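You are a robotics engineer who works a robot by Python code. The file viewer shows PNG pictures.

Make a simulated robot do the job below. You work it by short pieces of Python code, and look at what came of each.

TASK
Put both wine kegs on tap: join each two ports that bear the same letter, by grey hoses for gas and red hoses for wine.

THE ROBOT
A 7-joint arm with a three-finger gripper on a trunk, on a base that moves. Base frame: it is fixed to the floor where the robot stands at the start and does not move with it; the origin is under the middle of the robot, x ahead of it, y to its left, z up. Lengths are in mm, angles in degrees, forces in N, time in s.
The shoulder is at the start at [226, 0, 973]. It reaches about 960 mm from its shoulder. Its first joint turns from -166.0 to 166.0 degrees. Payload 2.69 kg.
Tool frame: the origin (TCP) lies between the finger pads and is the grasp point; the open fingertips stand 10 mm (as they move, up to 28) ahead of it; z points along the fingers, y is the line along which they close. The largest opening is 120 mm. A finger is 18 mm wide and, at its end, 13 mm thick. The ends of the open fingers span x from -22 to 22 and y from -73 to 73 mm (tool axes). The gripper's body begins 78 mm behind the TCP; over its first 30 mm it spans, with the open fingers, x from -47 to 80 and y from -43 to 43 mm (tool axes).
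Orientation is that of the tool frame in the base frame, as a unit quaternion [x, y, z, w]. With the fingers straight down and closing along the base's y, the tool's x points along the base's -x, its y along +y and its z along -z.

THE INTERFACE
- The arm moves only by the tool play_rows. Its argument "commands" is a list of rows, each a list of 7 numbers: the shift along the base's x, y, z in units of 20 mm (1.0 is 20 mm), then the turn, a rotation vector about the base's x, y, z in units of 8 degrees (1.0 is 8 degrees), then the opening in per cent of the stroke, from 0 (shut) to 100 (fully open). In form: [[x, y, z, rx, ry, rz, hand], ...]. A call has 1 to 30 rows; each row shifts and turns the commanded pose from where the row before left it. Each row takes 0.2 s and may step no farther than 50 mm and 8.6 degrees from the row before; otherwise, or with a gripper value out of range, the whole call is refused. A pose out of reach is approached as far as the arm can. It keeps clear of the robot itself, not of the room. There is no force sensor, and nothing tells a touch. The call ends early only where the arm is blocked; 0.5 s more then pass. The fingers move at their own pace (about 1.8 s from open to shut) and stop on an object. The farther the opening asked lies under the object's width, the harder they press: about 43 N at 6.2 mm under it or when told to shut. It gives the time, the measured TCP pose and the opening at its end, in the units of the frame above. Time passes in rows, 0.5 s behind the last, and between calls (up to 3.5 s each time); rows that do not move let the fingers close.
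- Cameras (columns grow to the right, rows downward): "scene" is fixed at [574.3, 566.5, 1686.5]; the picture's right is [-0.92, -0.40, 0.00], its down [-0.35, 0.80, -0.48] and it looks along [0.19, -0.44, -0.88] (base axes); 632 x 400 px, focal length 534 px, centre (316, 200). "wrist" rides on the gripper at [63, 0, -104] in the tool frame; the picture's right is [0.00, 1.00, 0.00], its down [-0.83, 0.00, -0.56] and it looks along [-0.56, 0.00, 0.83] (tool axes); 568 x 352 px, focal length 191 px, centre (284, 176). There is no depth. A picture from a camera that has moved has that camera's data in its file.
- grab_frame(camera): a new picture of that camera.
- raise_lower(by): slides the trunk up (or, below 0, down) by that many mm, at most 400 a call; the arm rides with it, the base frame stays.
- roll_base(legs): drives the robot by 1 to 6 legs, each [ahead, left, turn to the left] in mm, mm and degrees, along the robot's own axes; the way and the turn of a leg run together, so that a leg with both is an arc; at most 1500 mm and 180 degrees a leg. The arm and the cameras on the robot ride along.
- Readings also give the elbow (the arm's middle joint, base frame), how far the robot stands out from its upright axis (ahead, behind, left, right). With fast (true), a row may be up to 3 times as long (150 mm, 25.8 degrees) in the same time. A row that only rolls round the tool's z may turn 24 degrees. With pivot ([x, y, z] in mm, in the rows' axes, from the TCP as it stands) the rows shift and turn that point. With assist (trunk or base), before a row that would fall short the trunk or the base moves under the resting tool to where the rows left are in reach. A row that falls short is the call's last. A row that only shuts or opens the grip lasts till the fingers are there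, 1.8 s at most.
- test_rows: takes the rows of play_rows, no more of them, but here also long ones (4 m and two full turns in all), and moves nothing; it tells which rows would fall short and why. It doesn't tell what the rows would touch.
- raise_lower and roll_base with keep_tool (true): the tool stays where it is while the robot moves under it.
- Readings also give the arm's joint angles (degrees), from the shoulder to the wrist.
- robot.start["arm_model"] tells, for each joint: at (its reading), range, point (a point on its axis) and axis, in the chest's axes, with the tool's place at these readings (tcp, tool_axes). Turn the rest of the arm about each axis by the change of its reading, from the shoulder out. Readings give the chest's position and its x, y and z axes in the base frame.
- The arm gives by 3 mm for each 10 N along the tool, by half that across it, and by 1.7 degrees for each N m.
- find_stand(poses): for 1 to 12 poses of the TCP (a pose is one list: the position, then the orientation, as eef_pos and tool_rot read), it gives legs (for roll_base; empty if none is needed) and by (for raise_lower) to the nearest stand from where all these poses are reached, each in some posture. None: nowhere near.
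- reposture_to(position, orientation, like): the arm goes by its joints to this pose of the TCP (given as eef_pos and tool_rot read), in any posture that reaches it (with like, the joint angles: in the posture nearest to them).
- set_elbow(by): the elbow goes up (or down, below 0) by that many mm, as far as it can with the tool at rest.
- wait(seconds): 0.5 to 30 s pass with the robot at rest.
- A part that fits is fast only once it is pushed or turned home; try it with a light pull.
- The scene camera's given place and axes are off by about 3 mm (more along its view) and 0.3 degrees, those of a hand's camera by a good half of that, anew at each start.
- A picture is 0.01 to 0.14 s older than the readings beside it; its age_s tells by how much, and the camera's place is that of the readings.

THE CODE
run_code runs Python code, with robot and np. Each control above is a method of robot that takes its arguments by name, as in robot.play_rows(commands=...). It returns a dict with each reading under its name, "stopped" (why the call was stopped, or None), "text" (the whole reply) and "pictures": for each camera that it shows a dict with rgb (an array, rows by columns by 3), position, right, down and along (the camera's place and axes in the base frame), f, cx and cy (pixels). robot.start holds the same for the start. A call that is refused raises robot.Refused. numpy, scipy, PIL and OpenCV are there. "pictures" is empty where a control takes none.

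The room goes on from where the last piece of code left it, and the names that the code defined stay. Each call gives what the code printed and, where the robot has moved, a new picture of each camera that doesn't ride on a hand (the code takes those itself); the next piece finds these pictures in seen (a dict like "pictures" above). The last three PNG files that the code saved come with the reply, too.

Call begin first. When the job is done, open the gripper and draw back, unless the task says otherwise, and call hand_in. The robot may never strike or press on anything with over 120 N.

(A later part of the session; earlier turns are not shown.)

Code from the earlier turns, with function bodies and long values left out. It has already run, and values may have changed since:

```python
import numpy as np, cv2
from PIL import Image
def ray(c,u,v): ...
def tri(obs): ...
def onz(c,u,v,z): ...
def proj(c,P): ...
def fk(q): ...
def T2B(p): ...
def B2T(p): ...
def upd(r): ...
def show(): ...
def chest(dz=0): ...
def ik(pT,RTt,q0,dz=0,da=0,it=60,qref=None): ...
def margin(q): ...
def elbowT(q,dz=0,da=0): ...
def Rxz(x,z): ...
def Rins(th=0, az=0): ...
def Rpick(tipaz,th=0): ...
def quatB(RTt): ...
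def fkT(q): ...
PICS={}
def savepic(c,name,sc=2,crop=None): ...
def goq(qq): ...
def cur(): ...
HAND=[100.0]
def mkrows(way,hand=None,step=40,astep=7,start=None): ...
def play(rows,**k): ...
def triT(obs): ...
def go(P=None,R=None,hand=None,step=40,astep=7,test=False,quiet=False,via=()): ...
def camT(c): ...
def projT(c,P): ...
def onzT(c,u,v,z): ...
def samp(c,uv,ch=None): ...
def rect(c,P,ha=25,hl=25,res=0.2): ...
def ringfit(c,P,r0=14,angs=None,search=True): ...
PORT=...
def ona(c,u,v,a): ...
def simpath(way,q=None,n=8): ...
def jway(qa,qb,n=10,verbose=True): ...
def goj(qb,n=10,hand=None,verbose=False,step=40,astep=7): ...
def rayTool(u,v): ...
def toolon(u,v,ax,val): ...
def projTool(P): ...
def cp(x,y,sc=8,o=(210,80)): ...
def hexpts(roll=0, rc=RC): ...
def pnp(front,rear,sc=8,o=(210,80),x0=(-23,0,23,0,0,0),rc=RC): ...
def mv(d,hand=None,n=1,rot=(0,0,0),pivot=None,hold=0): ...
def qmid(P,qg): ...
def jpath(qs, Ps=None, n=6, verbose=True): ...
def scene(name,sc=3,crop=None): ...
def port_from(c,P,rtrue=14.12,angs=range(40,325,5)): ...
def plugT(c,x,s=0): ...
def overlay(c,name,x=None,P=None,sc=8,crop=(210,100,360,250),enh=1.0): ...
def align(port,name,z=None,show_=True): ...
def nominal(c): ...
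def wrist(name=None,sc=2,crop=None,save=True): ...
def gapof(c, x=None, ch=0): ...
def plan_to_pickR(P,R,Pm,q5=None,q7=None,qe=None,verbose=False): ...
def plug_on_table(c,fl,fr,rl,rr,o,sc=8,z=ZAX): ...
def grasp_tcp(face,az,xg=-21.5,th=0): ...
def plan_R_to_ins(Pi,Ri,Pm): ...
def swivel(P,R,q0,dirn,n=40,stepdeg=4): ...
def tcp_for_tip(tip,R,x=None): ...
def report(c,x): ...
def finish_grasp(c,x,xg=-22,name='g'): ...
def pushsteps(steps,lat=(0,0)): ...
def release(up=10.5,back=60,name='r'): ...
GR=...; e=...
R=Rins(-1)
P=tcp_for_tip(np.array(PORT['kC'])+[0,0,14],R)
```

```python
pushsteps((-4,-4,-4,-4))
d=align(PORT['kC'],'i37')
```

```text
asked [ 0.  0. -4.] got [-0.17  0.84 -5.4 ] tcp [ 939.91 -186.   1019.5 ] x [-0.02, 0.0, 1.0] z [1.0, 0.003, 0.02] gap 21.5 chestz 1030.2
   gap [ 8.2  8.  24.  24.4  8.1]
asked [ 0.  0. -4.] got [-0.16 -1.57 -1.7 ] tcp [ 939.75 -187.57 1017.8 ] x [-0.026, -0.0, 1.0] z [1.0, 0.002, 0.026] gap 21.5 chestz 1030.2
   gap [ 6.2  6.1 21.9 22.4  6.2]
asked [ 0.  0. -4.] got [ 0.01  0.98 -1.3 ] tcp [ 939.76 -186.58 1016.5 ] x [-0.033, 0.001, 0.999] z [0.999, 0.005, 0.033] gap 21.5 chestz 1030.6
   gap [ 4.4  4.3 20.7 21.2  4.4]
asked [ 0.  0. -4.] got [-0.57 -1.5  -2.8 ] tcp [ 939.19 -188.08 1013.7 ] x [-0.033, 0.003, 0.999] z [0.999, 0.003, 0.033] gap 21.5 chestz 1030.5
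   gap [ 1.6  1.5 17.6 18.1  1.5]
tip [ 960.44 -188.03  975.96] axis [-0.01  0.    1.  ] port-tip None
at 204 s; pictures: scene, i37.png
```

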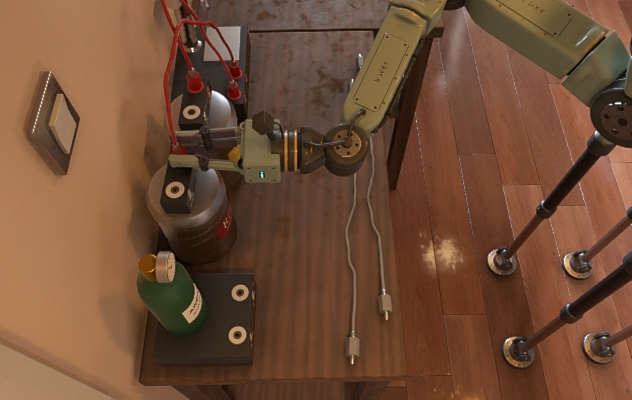

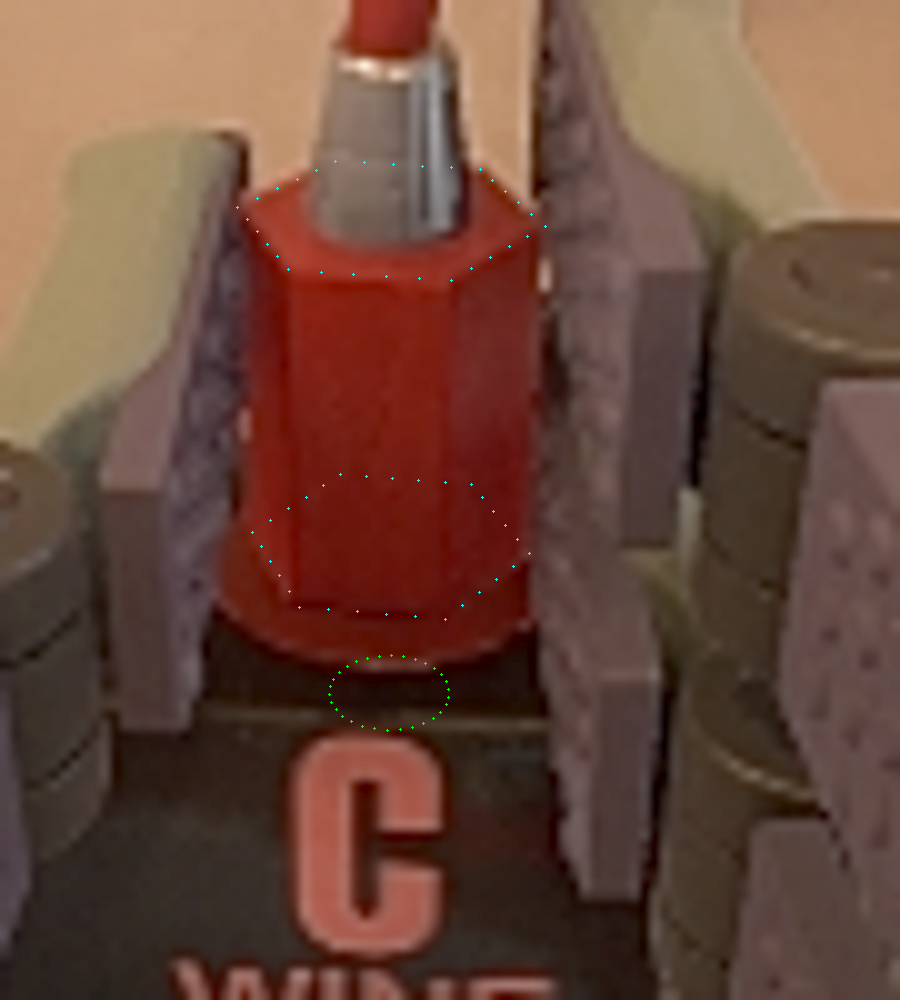

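```python
def regrip_press(name,relief=6.5,up=6,fwd=3,pitch=2,steps=(-5,-4,-3)):
    mv((0,0,relief),n=2,hold=1)
    mv((0,0,0),hand=27,hold=1)
    mv((fwd,0,up),rot=(0,pitch,0),n=2,hold=1)
    mv((0,0,0),hand=0,hold=1)
    ims=[wrist('t',save=False)['rgb']]
    for dz in steps:
        mv((0,0,dz),n=2,hold=1);ims.append(wrist('t',save=False)['rgb'])
    strip=np.hstack([im[135:220,258:312] for im in ims])
    strip=(255*(strip/255.)**0.7).astype(np.uint8)
    Image.fromarray(strip).resize((strip.shape[1]*7,strip.shape[0]*7),Image.BICUBIC).save(name+'.png')
regrip_press('i38')
```

```text
asked [0.  0.  6.5] got [ 0.31 -0.03  0.2 ] tcp [ 939.5  -188.11 1013.9 ] x [-0.02, 0.0, 1.0] z [1.0, 0.003, 0.02] gap 21.5 chestz 1029.4
asked [0. 0. 0.] got [-0.04  3.53  1.  ] tcp [ 939.46 -184.58 1014.9 ] x [-0.011, 0.001, 1.0] z [1.0, 0.003, 0.011] gap 32.0 chestz 1029.6
asked [3. 0. 6.] got [ 3.19 -1.45  5.6 ] tcp [ 942.65 -186.03 1020.5 ] x [0.02, -0.0, 1.0] z [1.0, 0.003, -0.02] gap 32.0 chestz 1029.5
asked [0. 0. 0.] got [0.04 0.09 0.2 ] tcp [ 942.69 -185.94 1020.7 ] x [0.022, 0.001, 1.0] z [1.0, 0.005, -0.022] gap 21.3 chestz 1029.5
asked [ 0.  0. -5.] got [-0.4  -0.15 -0.3 ] tcp [ 942.29 -186.08 1020.4 ] x [0.009, 0.001, 1.0] z [1.0, 0.002, -0.009] gap 21.3 chestz 1027.2
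asked [ 0.  0. -4.] got [ 0.37 -0.39 -3.  ] tcp [ 942.66 -186.47 1017.4 ] x [0.003, 0.002, 1.0] z [1.0, 0.004, -0.003] gap 21.3 chestz 1027.3
asked [ 0.  0. -3.] got [ 0.   0.  -0.1] tcp [ 942.66 -186.47 1017.3 ] x [0.003, 0.002, 1.0] z [1.0, 0.002, -0.003] gap 21.3 chestz 1027.4
at 210 s; pictures: scene, i38.png
```

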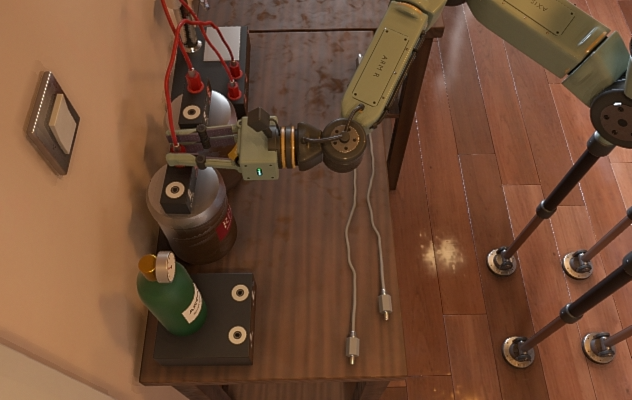

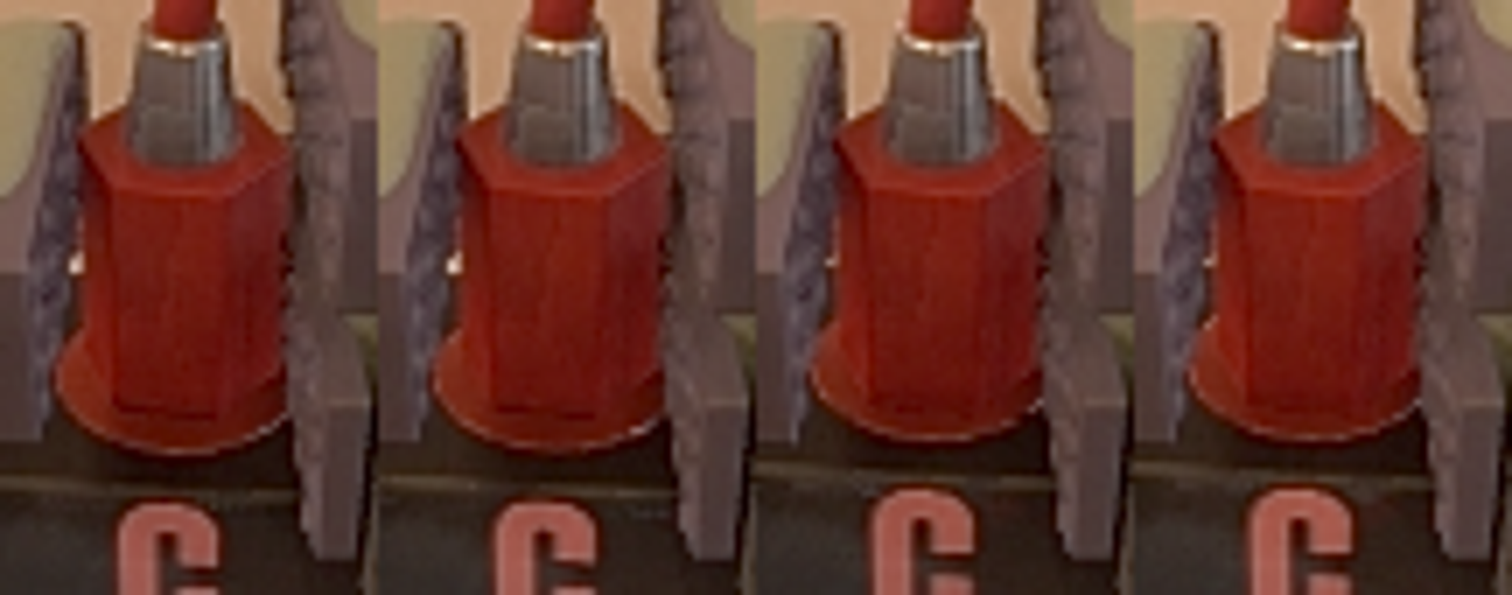

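```python
release(up=10,name='r4')
go((790,-190,1030),Rins(0),step=25)
c=wrist('i39',2)
f=onzT(seen['scene'],353,355,789);print(f)
P,R=grasp_tcp((691,77,789),90,xg=-22)
way=[((760,-120,1000),Rins(20,15)),(P+[0,0,70],R)]
simpath(way)
rows=mkrows(way,hand=32);HAND[0]=32;t=robot.test_rows(commands=rows[:30])['text'];print(len(rows),t)
if 'every row' in t:
    play(rows);show();go(P+[0,0,30],R,step=20);c=wrist('p22',8,(210,80,360,230))
```

```text
asked [ 0.  0. 10.] got [0.45 0.02 0.2 ] tcp [ 943.11 -186.46 1017.5 ] x [0.015, 0.003, 1.0] z [1.0, 0.002, -0.015] gap 21.3 chestz 1026.8
asked [0.  0.  1.8] got [ 0.09 -0.04  0.  ] tcp [ 943.2 -186.5 1017.5] x [0.018, 0.002, 1.0] z [1.0, 0.002, -0.018] gap 21.3 chestz 1027.0
asked [ 0.  0. -2.] got [-0.13 -0.05  0.  ] tcp [ 943.07 -186.55 1017.5 ] x [0.015, 0.003, 1.0] z [1.0, -0.001, -0.015] gap 21.3 chestz 1027.0
asked [0. 0. 0.] got [ 0.62  0.16 -0.4 ] tcp [ 943.69 -186.39 1017.1 ] x [0.015, 0.003, 1.0] z [1.0, 0.002, -0.015] gap 35.6 chestz 1026.9
asked [-60.   0.   2.] got [-61.81  -0.95   1.2 ] tcp [ 881.88 -187.34 1018.3 ] x [0.015, 0.003, 1.0] z [1.0, 0.002, -0.015] gap 35.6 chestz 1026.9
t 215.8 tcpT [ 791.17 -190.01 1031.3 ] x [0.008, 0.001, 1.0] z [1.0, 0.007, -0.008] gap 35.6 
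 q [56.6, 107.0, -95.7, 138.9, 4.5, -79.6, -73.4] elbowT [ 457.27 -524.   1128.8 ] base [119.3, -222.6, 23.3] chestz 1029.5
[691.94  76.43 789.  ]
[ 760. -120. 1000.] [ 57. 113. -88. 139.  31. -61. -82.] 0.0 elb [ 448.36 -513.79 1170.14] wr [ 546.36 -177.3  1080.49]
[691.  55. 878.] [  10.   90.  -78.   92.   91. -102.   -9.] 0.0 elb [ 601.69 -287.59 1039.17] wr [ 690.98   55.03 1113.44]
22 every row is in reach
t 220.6 tcpT [690.64  54.35 877.1 ] x [-0.006, -1.0, 0.008] z [-0.009, -0.008, -1.0] gap 38.2 
 q [10.8, 96.7, -84.1, 91.6, 97.3, -96.0, -9.1] elbowT [ 598.61 -289.88 1073.6 ] base [119.3, -222.6, 23.3] chestz 1027.0
t 221.5 tcpT [690.07  57.46 836.3 ] x [0.004, -1.0, -0.004] z [0.002, 0.004, -1.0] gap 38.2 
 q [11.2, 93.2, -87.1, 93.3, 93.4, -92.4, -9.1] elbowT [ 600.08 -295.6  1051.9 ] base [119.4, -222.6, 23.3] chestz 1031.3
at 221 s; pictures: scene, r4a.png, i39.png, p22.png
```

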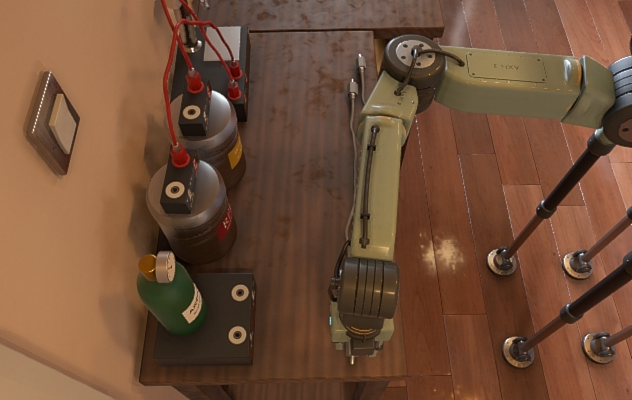

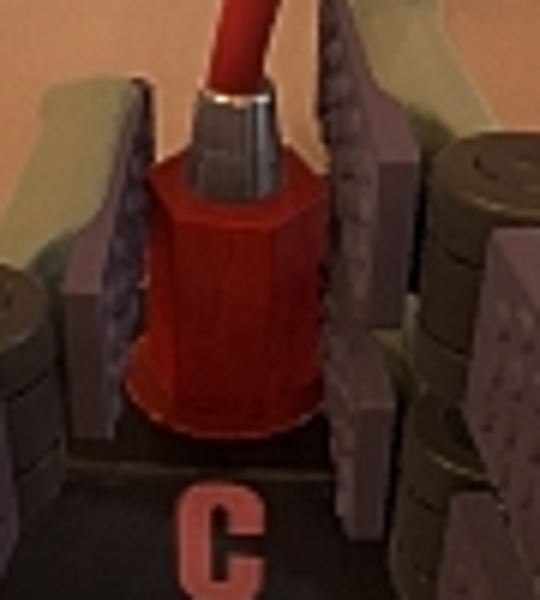

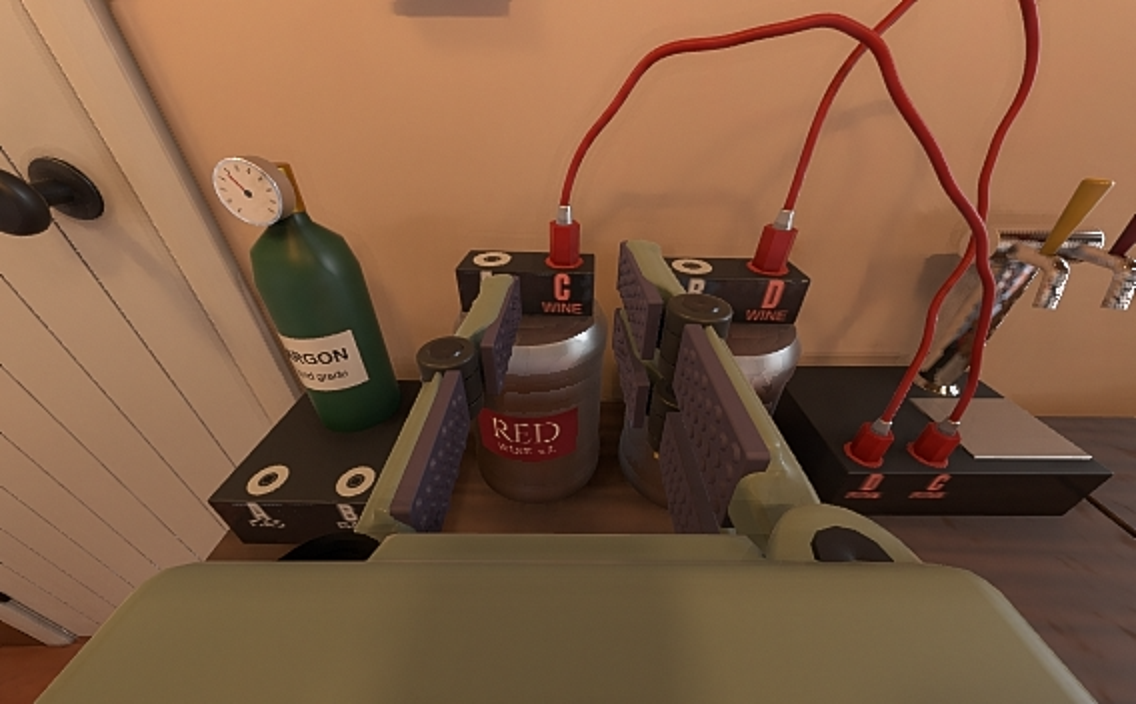

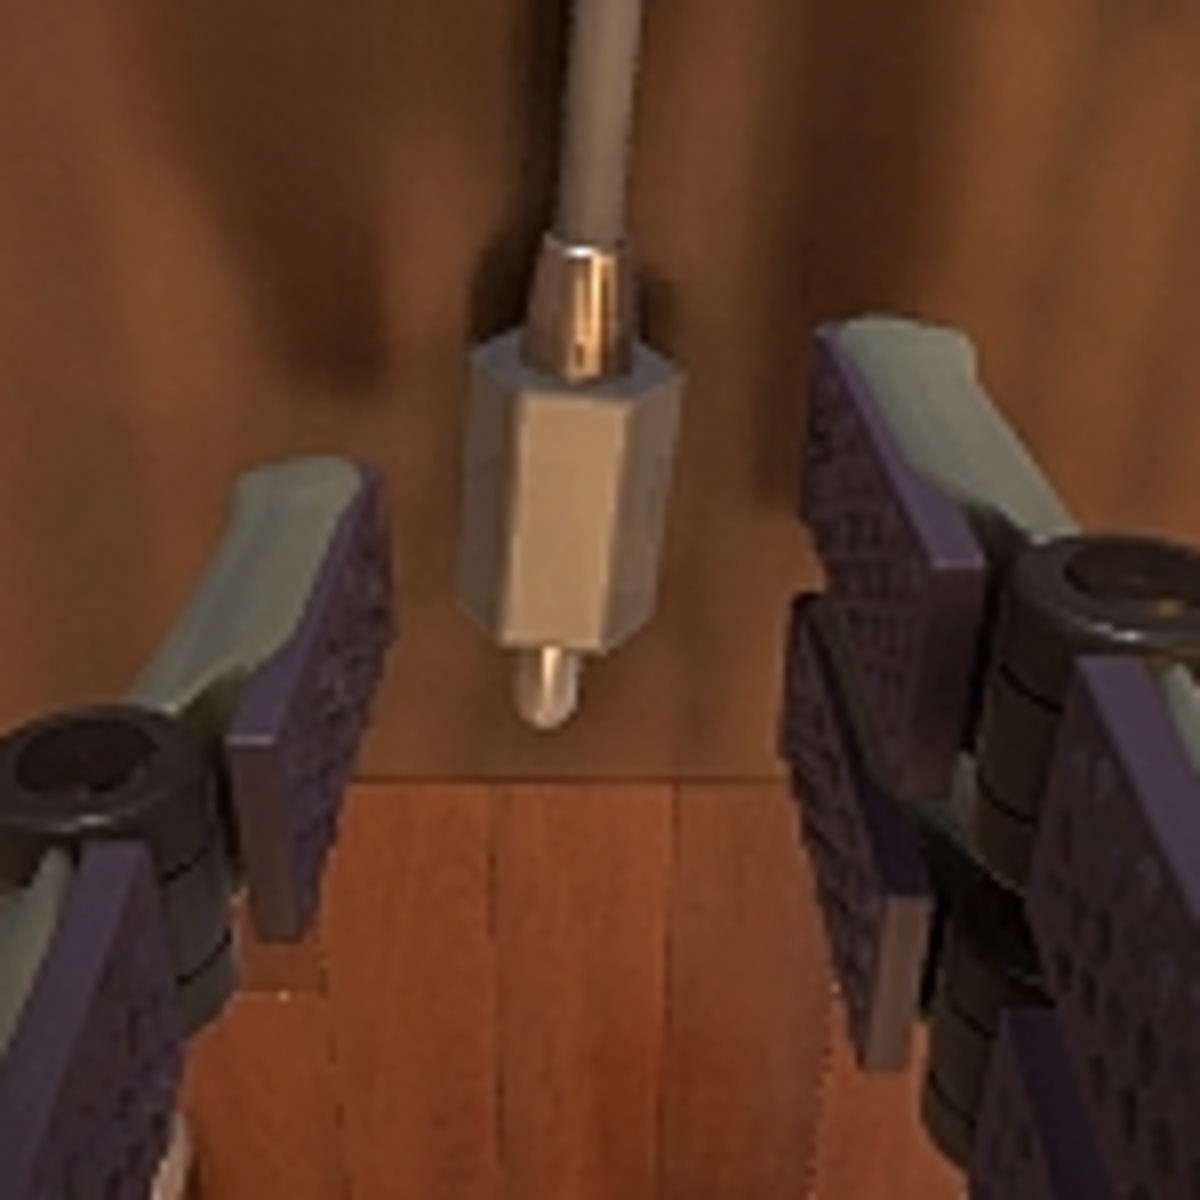

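```python
x,e=pnp({0:(457,598),1:(502,644),2:(602,651),3:(653,613)},{0:(470,355),1:(520,394),2:(628,402),3:(685,374)},x0=(-20,0,45,0,0,0));print(x,e);f,ax=report(c,x)
az=np.degrees(np.arctan2(-ax[1],-ax[0]))
P,R=grasp_tcp((f[0],f[1],789),az,xg=-22)
go(P+[0,0,11],R,step=12)
c=wrist('p23',8,(210,80,360,230))
```

```text
[-17.97  -4.14  49.88  -0.66  -0.08   5.2 ] 0.1635428053763096
face [694.24  75.64 786.5 ] tip az 85.1 rear-up pitch -0.3 roll -0.7
t 222.3 tcpT [693.19  54.4  819.7 ] x [-0.083, -0.997, 0.0] z [0.0, 0.0, -1.0] gap 38.2 
 q [11.6, 91.9, -88.3, 93.3, 92.0, -91.6, -4.4] elbowT [ 600.17 -295.42 1044.2 ] base [119.3, -222.6, 23.3] chestz 1031.2
at 222 s; pictures: scene, p23.png
```

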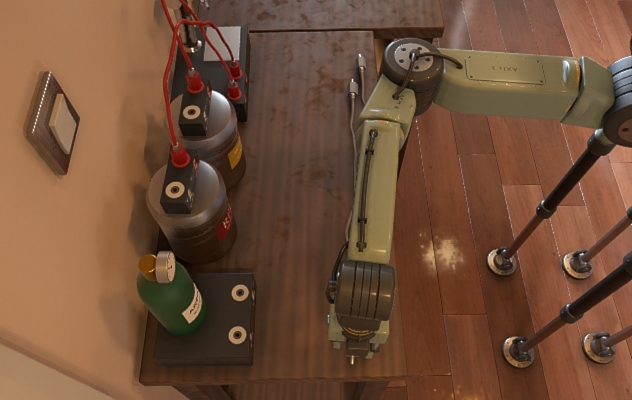

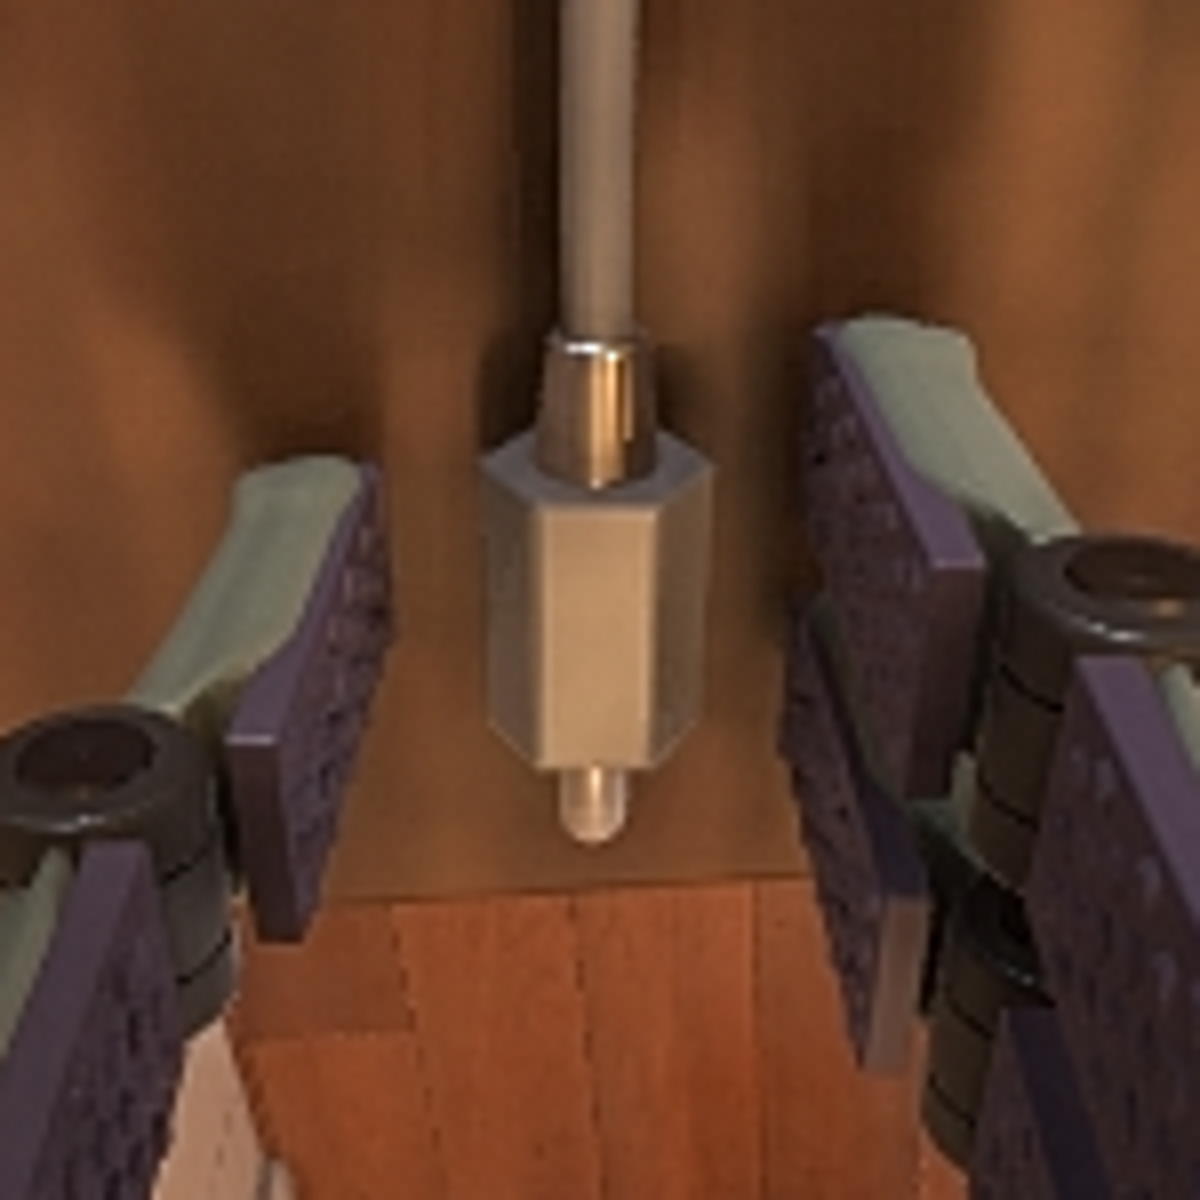

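```python
x,e=pnp({0:(489,721),1:(539,769),2:(648,769),3:(700,722)},{0:(480,463),1:(538,508),2:(657,509),3:(715,468)},x0=(-20,0,30,0,0,0));print(x,e)
c=finish_grasp(c,x,xg=-22.5,name='p24')
```

```text
[-21.94   0.23  31.74  -0.29  -1.13   0.62] 0.1805079545219572
face [694.71  75.34 789.5 ] move [ -0.35  -1.48 -14.2 ]
asked [ -0.35  -1.48 -14.2 ] got [  0.33  -5.09 -10.  ] tcp [693.51  49.31 809.7 ] x [-0.08, -0.997, 0.0] z [0.0, 0.0, -1.0] gap 38.2 chestz 1035.3
asked [0. 0. 0.] got [ 0.06 -0.36 -0.3 ] tcp [693.57  48.96 809.4 ] x [-0.085, -0.996, -0.002] z [-0.001, 0.002, -1.0] gap 21.4 chestz 1035.2
asked [ 0.  0. 25.] got [-0.13  2.37 20.9 ] tcp [693.44  51.32 830.3 ] x [-0.085, -0.996, -0.002] z [-0.001, 0.002, -1.0] gap 21.4 chestz 1035.1
at 227 s; pictures: scene, p24.png
```

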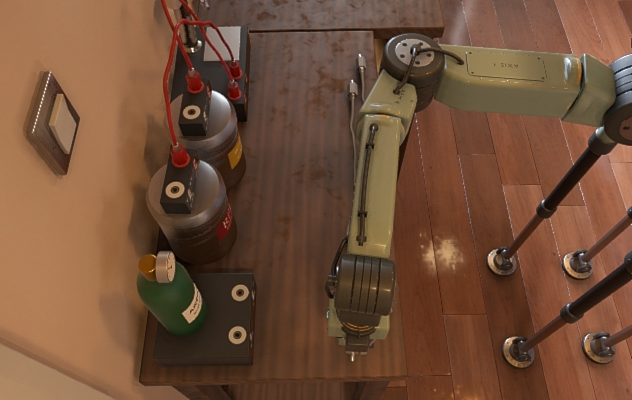

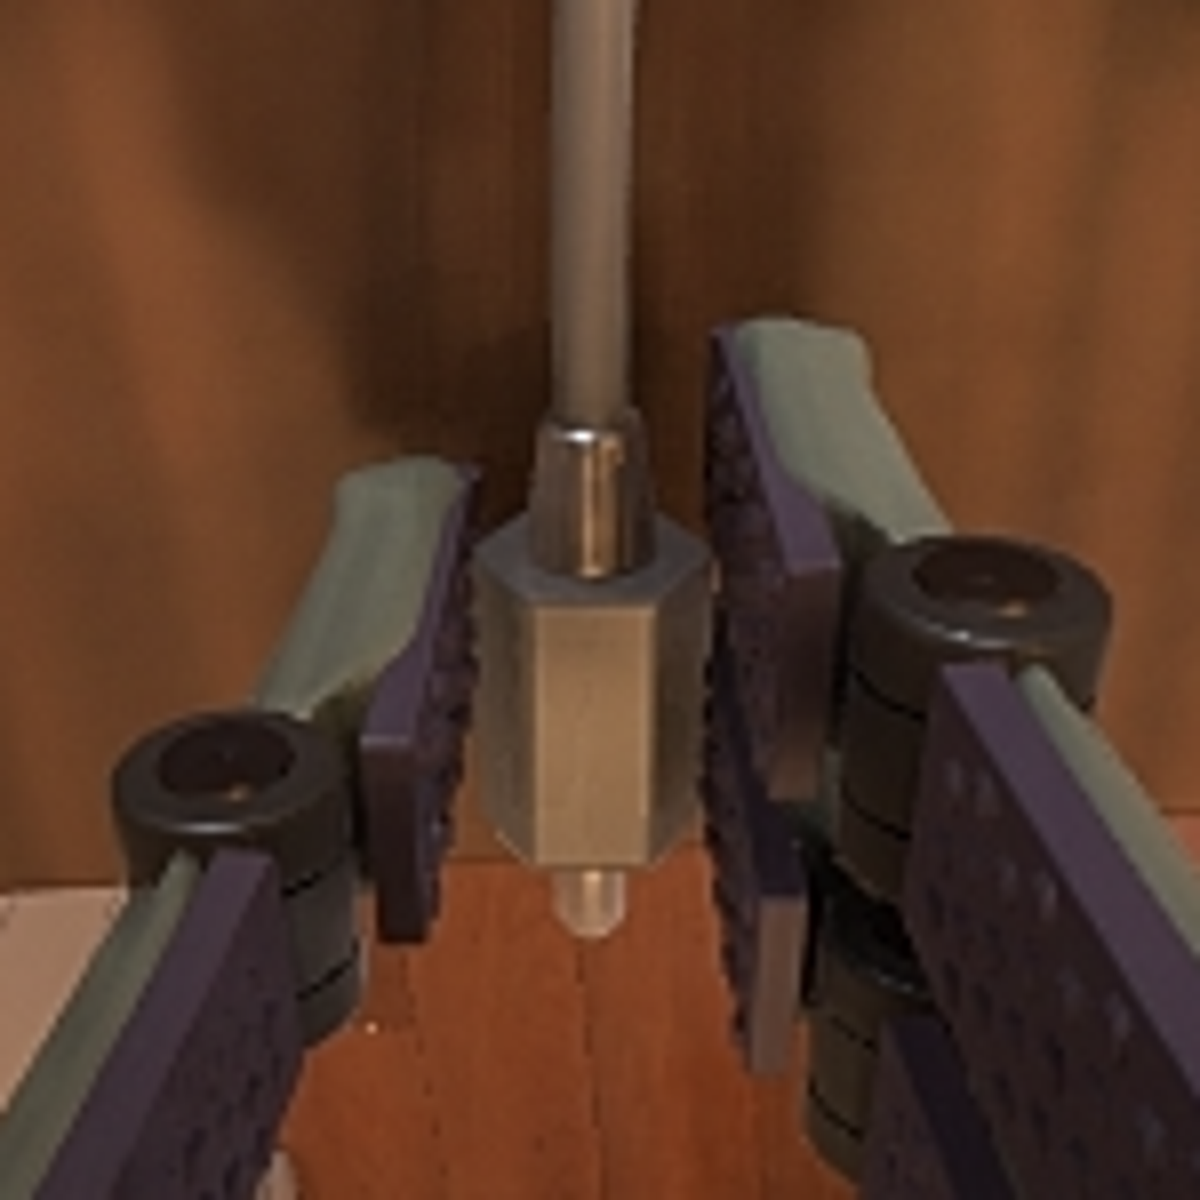

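```python
GR,e=pnp({0:(478,811),1:(535,864),2:(646,865),3:(700,815)},{0:(470,552),1:(531,604),2:(655,605),3:(713,556)},x0=(-22,0,20,0,0,0));print(GR,e)
way=[((705,40,875),Rpick(88,0)),((800,40,915),Rins(1,3))]
simpath(way)
rows=mkrows(way,step=20,astep=5);t=robot.test_rows(commands=rows[:30])['text'];print(len(rows),t)
if 'every row' in t:
    play(rows);show()
    R=Rins(0.5,2);P=tcp_for_tip(np.array(PORT['gA'])+[0,0,14],R);print(P)
    go(P,R,step=12,via=[(P+[-20,0,12],R)],test=True)
    d=align(PORT['gA'],'i40');savepic(PICS['i40'],'i40b',8,(210,100,360,250))
```

```text
[-26.65  -0.27  21.99   0.2   -1.69   0.64] 0.2624368521783387
[705.  40. 875.] [ 13.  95. -84.  92.  96. -96. -10.] 0.0 elb [ 598.44 -303.58 1071.98] wr [ 704.95   40.01 1110.35]
[800.  40. 915.] [  -3.  119. -134.  116.   20.  -93.  -40.] 0.0 elb [ 568.62 -215.84 1186.61] wr [564.98  27.61 919.06]
28 every row is in reach
t 232.8 tcpT [800.93  40.89 914.8 ] x [0.012, 0.005, 1.0] z [0.999, 0.052, -0.013] gap 21.4 
 q [6.5, 108.1, -121.2, 115.6, 10.4, -96.7, -54.5] elbowT [ 589.57 -267.22 1125.2 ] base [119.3, -222.6, 23.3] chestz 1029.1
[858.85  47.32 893.83]
t 234.9 tcpT [860.19  46.39 893.4 ] x [0.011, -0.005, 1.0] z [0.999, 0.039, -0.01] gap 21.4 
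 q [5.3, 104.2, -123.1, 104.2, 7.7, -89.0, -54.7] elbowT [ 597.55 -261.73 1098.5 ] base [119.3, -222.6, 23.3] chestz 1029.0
ring on z [880.17  48.58 838.  ] r 14.1 n 53 sd 0.14 -> by size [880.34  48.58 837.84]
tip [881.26  47.89 851.54] axis [ 0.04 -0.01  1.  ] port-tip [ -1.09   0.69 -13.54]
at 235 s; pictures: scene, i40.png, i40b.png
```

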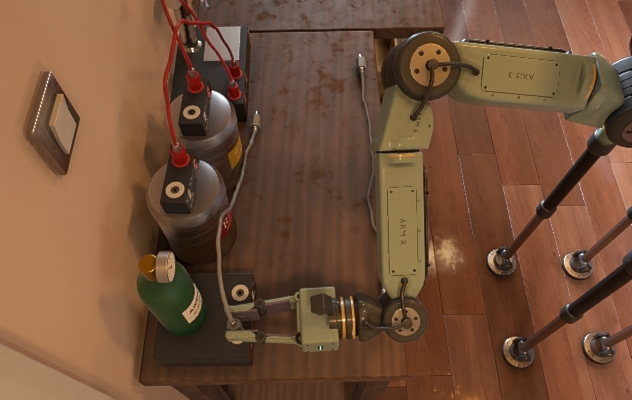

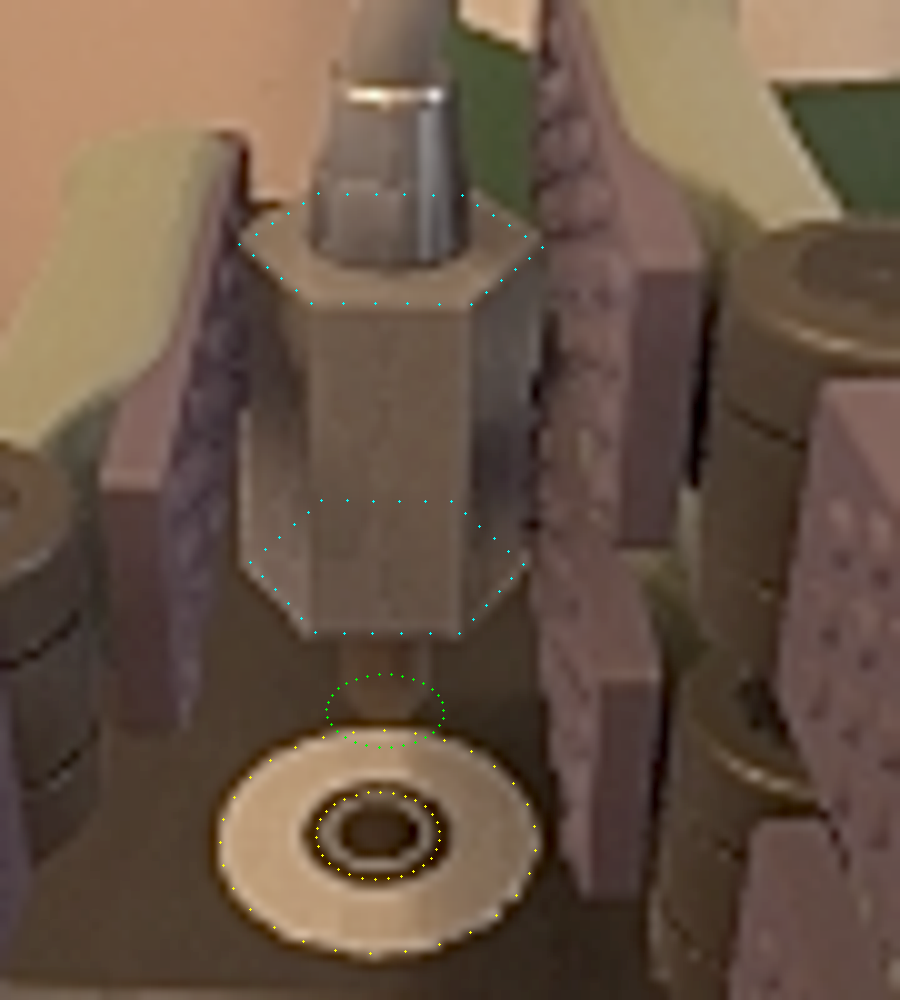

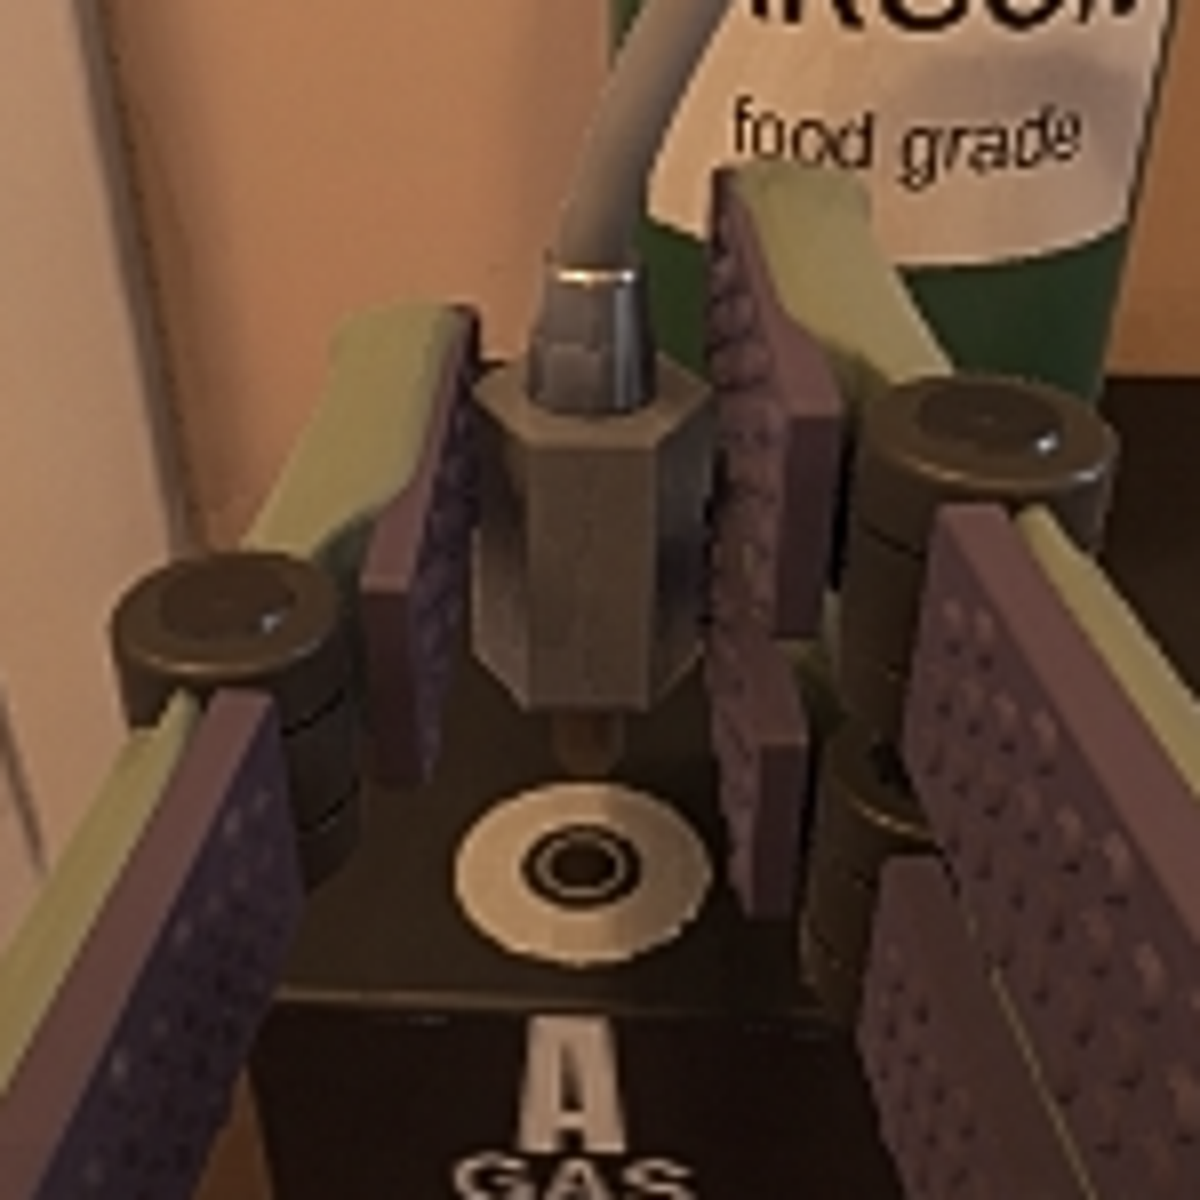

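```python
GR,e=pnp({0:(471,650),1:(525,709),2:(646,710),3:(703,655)},{0:(471,391),1:(527,444),2:(655,446),3:(713,396)},o=(210,100),x0=(-22,0,20,0,0,0));print(GR,e)
c=PICS['i40'];f=port_from(c,PORT['gA']);tip,ax=plugT(c,GR,-15);print(tip,ax)
pm=(f[0]+f[1])/2;d=pm-tip;print(d)
mv((d[0]+0.8,d[1],d[2]+3.2),n=4,hold=2)
d=align(PORT['gA'],'i41')
```

```text
[-25.04  -0.51  19.52  -0.5   -0.66   1.03] 0.2791722103746607
ring on z [880.17  48.58 838.  ] r 14.1 n 53 sd 0.14 -> by size [880.34  48.58 837.84]
[879.07  48.13 853.17] [ 0.02 -0.02  1.  ]
[  1.19   0.45 -15.25]
asked [  1.99   0.45 -12.05] got [ 1.88  0.03 -9.6 ] tcp [862.07  46.42 883.8 ] x [0.013, -0.006, 1.0] z [0.999, 0.037, -0.013] gap 21.4 chestz 1029.0
ring on z [881.05  47.71 838.  ] r 14.26 n 43 sd 0.15 -> by size [879.82  47.66 839.11]
tip [880.84  48.13 843.52] axis [ 0.03 -0.02  1.  ] port-tip [ 0.21 -0.42 -5.52]
at 237 s; pictures: scene, i41.png
```

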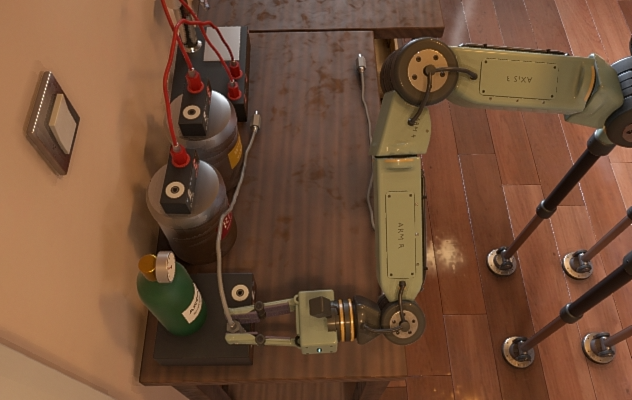

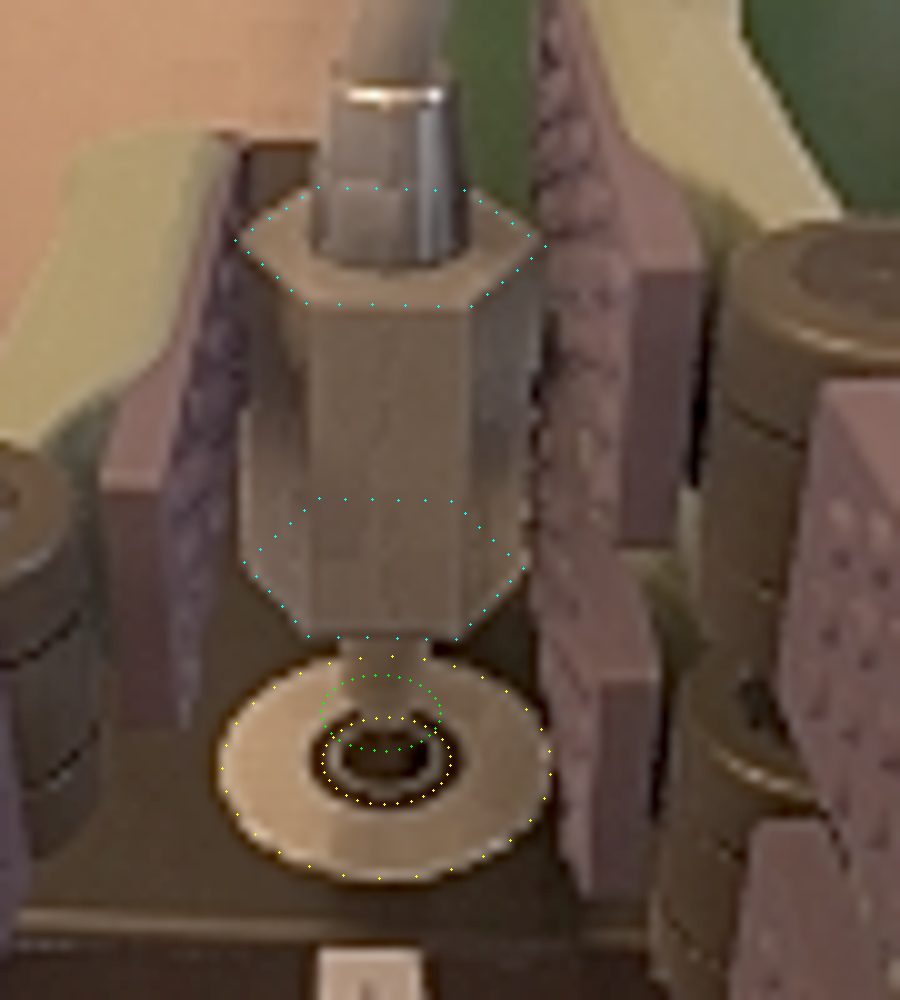

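```python
mv((0,-0.1,-3),n=2,hold=1)
mv((0,0,-6.5),n=4,hold=2)
d=align(PORT['gA'],'i42');print(gapof(PICS['i42']))
```

```text
asked [ 0.  -0.1 -3. ] got [-1.24 -0.32 -4.3 ] tcp [860.83  46.1  879.5 ] x [0.015, -0.006, 1.0] z [0.999, 0.036, -0.014] gap 21.4 chestz 1029.0
asked [ 0.   0.  -6.5] got [ 0.25  0.55 -5.  ] tcp [861.08  46.65 874.5 ] x [0.01, -0.006, 1.0] z [0.999, 0.038, -0.01] gap 21.4 chestz 1029.1
ring on z [879.6   47.93 838.  ] r 14.44 n 32 sd 0.22 -> by size [876.94  47.81 840.2 ]
tip [879.97  48.42 834.27] axis [ 0.02 -0.02  1.  ] port-tip [-0.37 -0.49  3.73]
[12.  11.7 12.2 12.6 11.8]
at 239 s; pictures: scene, i42.png
```

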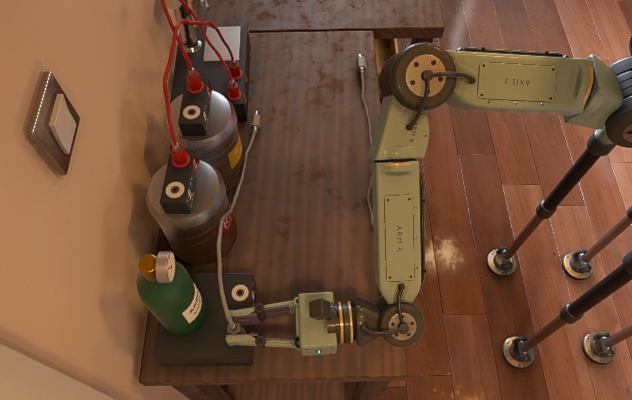

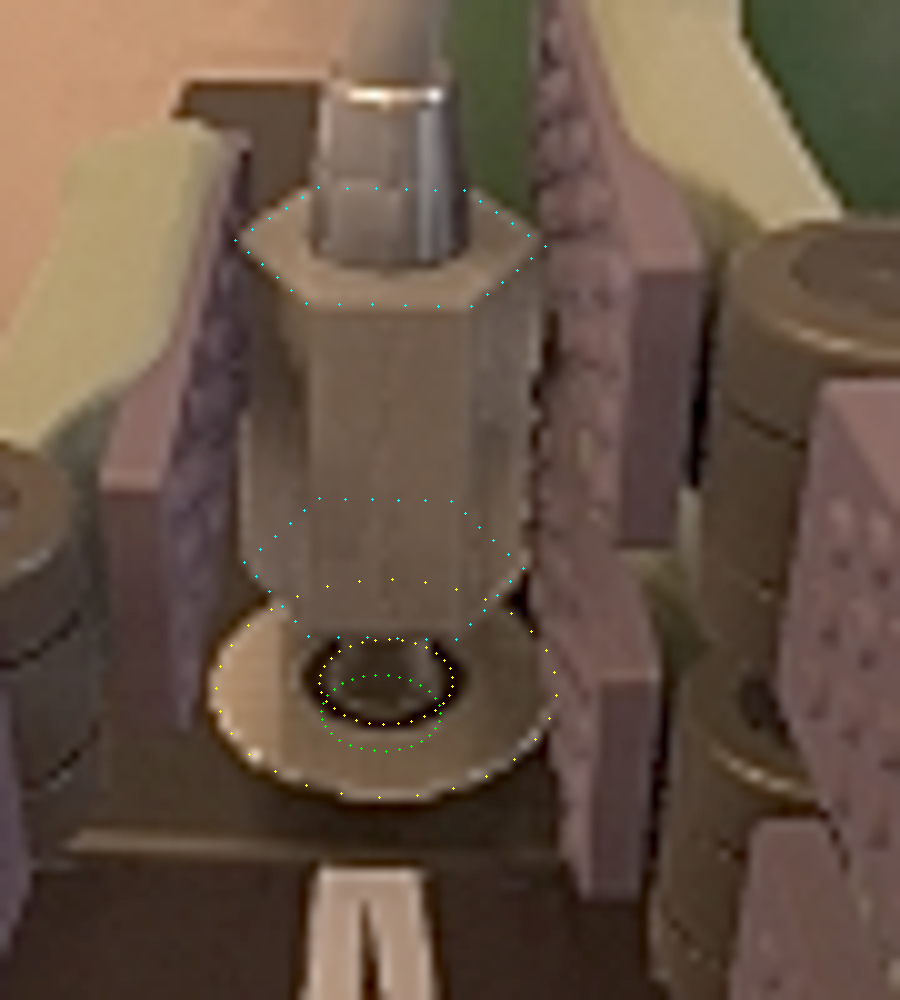

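```python
pushsteps((-4,-4,-4,-4))
d=align(PORT['gA'],'i43')
```

```text
asked [ 0.  0. -4.] got [ 1.04 -0.36 -4.3 ] tcp [862.12  46.29 870.2 ] x [0.009, -0.003, 1.0] z [0.999, 0.035, -0.009] gap 21.4 chestz 1029.1
   gap [8.  8.6 8.2 8.5 8.6]
asked [ 0.  0. -4.] got [-1.04  0.36 -0.2 ] tcp [861.08  46.65 870.  ] x [0.004, -0.004, 1.0] z [0.999, 0.034, -0.003] gap 21.4 chestz 1029.9
   gap [6.8 6.7 6.4 6.6 6.7]
asked [ 0.  0. -4.] got [ 0.63 -1.27 -3.2 ] tcp [861.71  45.38 866.8 ] x [-0.002, -0.004, 1.0] z [0.999, 0.032, 0.002] gap 21.4 chestz 1030.0
   gap [4.8 4.8 4.4 4.6 4.8]
asked [ 0.  0. -4.] got [-0.27  1.33 -4.2 ] tcp [861.44  46.71 862.6 ] x [-0.002, -0.004, 1.0] z [0.999, 0.035, 0.002] gap 21.4 chestz 1029.9
   gap [0.4 1.  0.5 0.8 0.8]
ring on z [879.31  48.03 838.  ] r 13.77 n 14 sd 0.16 -> by size [882.45  48.16 835.75]
tip [880.83  48.32 822.61] axis [ 0.01 -0.02  1.  ] port-tip [-1.52 -0.29 15.39]
at 242 s; pictures: scene, i43.png
```

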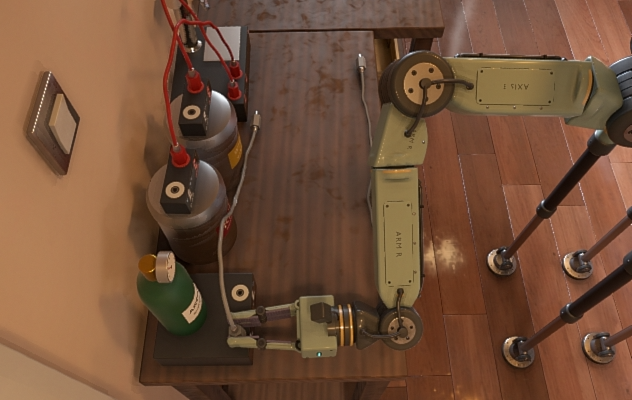

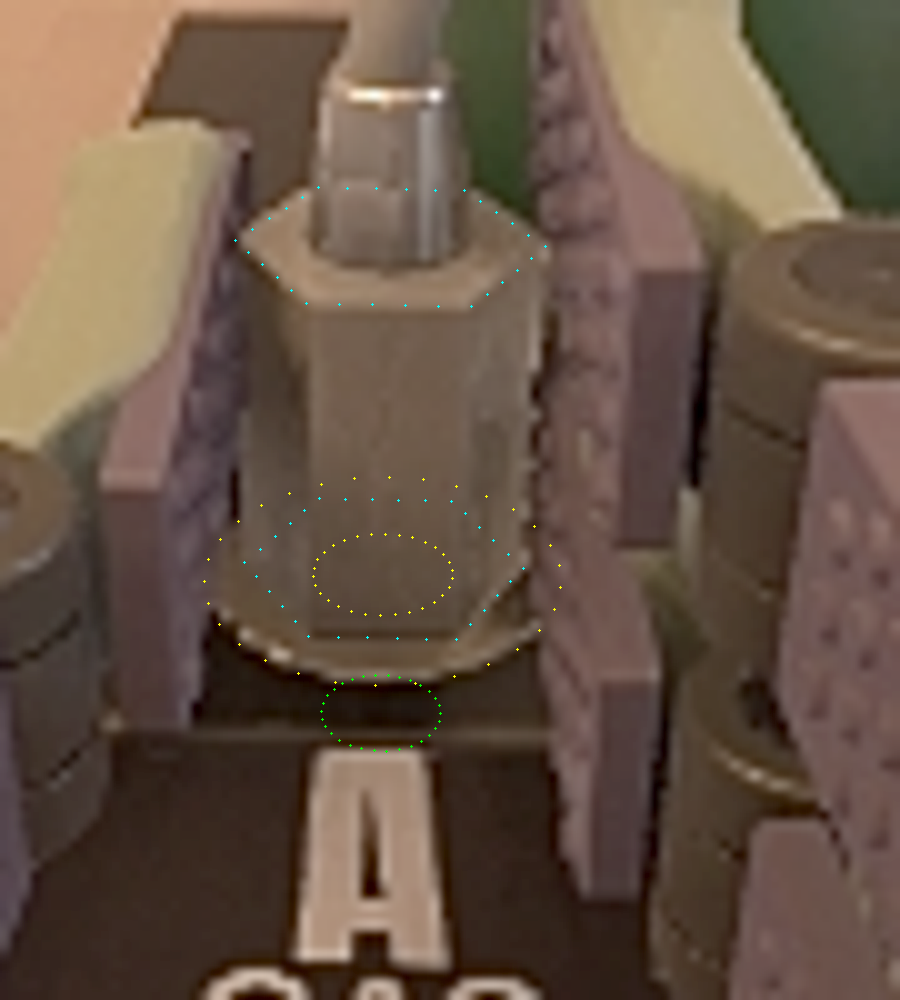

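```python
regrip_press('i44',relief=5.5,up=4,fwd=3,pitch=3,steps=(-5,-3,-3))
```

```text
asked [0.  0.  5.5] got [ 0.09 -0.04  0.1 ] tcp [861.53  46.67 862.7 ] x [0.004, -0.004, 1.0] z [0.999, 0.034, -0.003] gap 21.4 chestz 1029.6
asked [0. 0. 0.] got [-0.32  0.26 -0.6 ] tcp [861.2   46.92 862.1 ] x [0.012, -0.002, 1.0] z [0.999, 0.036, -0.012] gap 32.0 chestz 1029.7
asked [3. 0. 4.] got [ 3.23 -0.15  5.3 ] tcp [864.43  46.78 867.4 ] x [0.06, -0.003, 0.998] z [0.998, 0.034, -0.06] gap 32.0 chestz 1027.6
asked [0. 0. 0.] got [ 0.09 -0.04  0.1 ] tcp [864.52  46.74 867.5 ] x [0.06, -0.002, 0.998] z [0.998, 0.035, -0.06] gap 21.6 chestz 1027.6
asked [ 0.  0. -5.] got [-0.26 -0.1  -0.2 ] tcp [864.26  46.64 867.3 ] x [0.053, -0.003, 0.999] z [0.998, 0.032, -0.053] gap 21.6 chestz 1027.5
asked [ 0.  0. -3.] got [-0.13 -0.05 -0.1 ] tcp [864.13  46.59 867.2 ] x [0.047, -0.004, 0.999] z [0.998, 0.034, -0.047] gap 21.6 chestz 1027.6
asked [ 0.  0. -3.] got [-0.22 -0.01 -0.1 ] tcp [863.9   46.58 867.1 ] x [0.043, -0.003, 0.999] z [0.998, 0.037, -0.043] gap 21.6 chestz 1028.8
at 247 s; pictures: scene, i44.png
```

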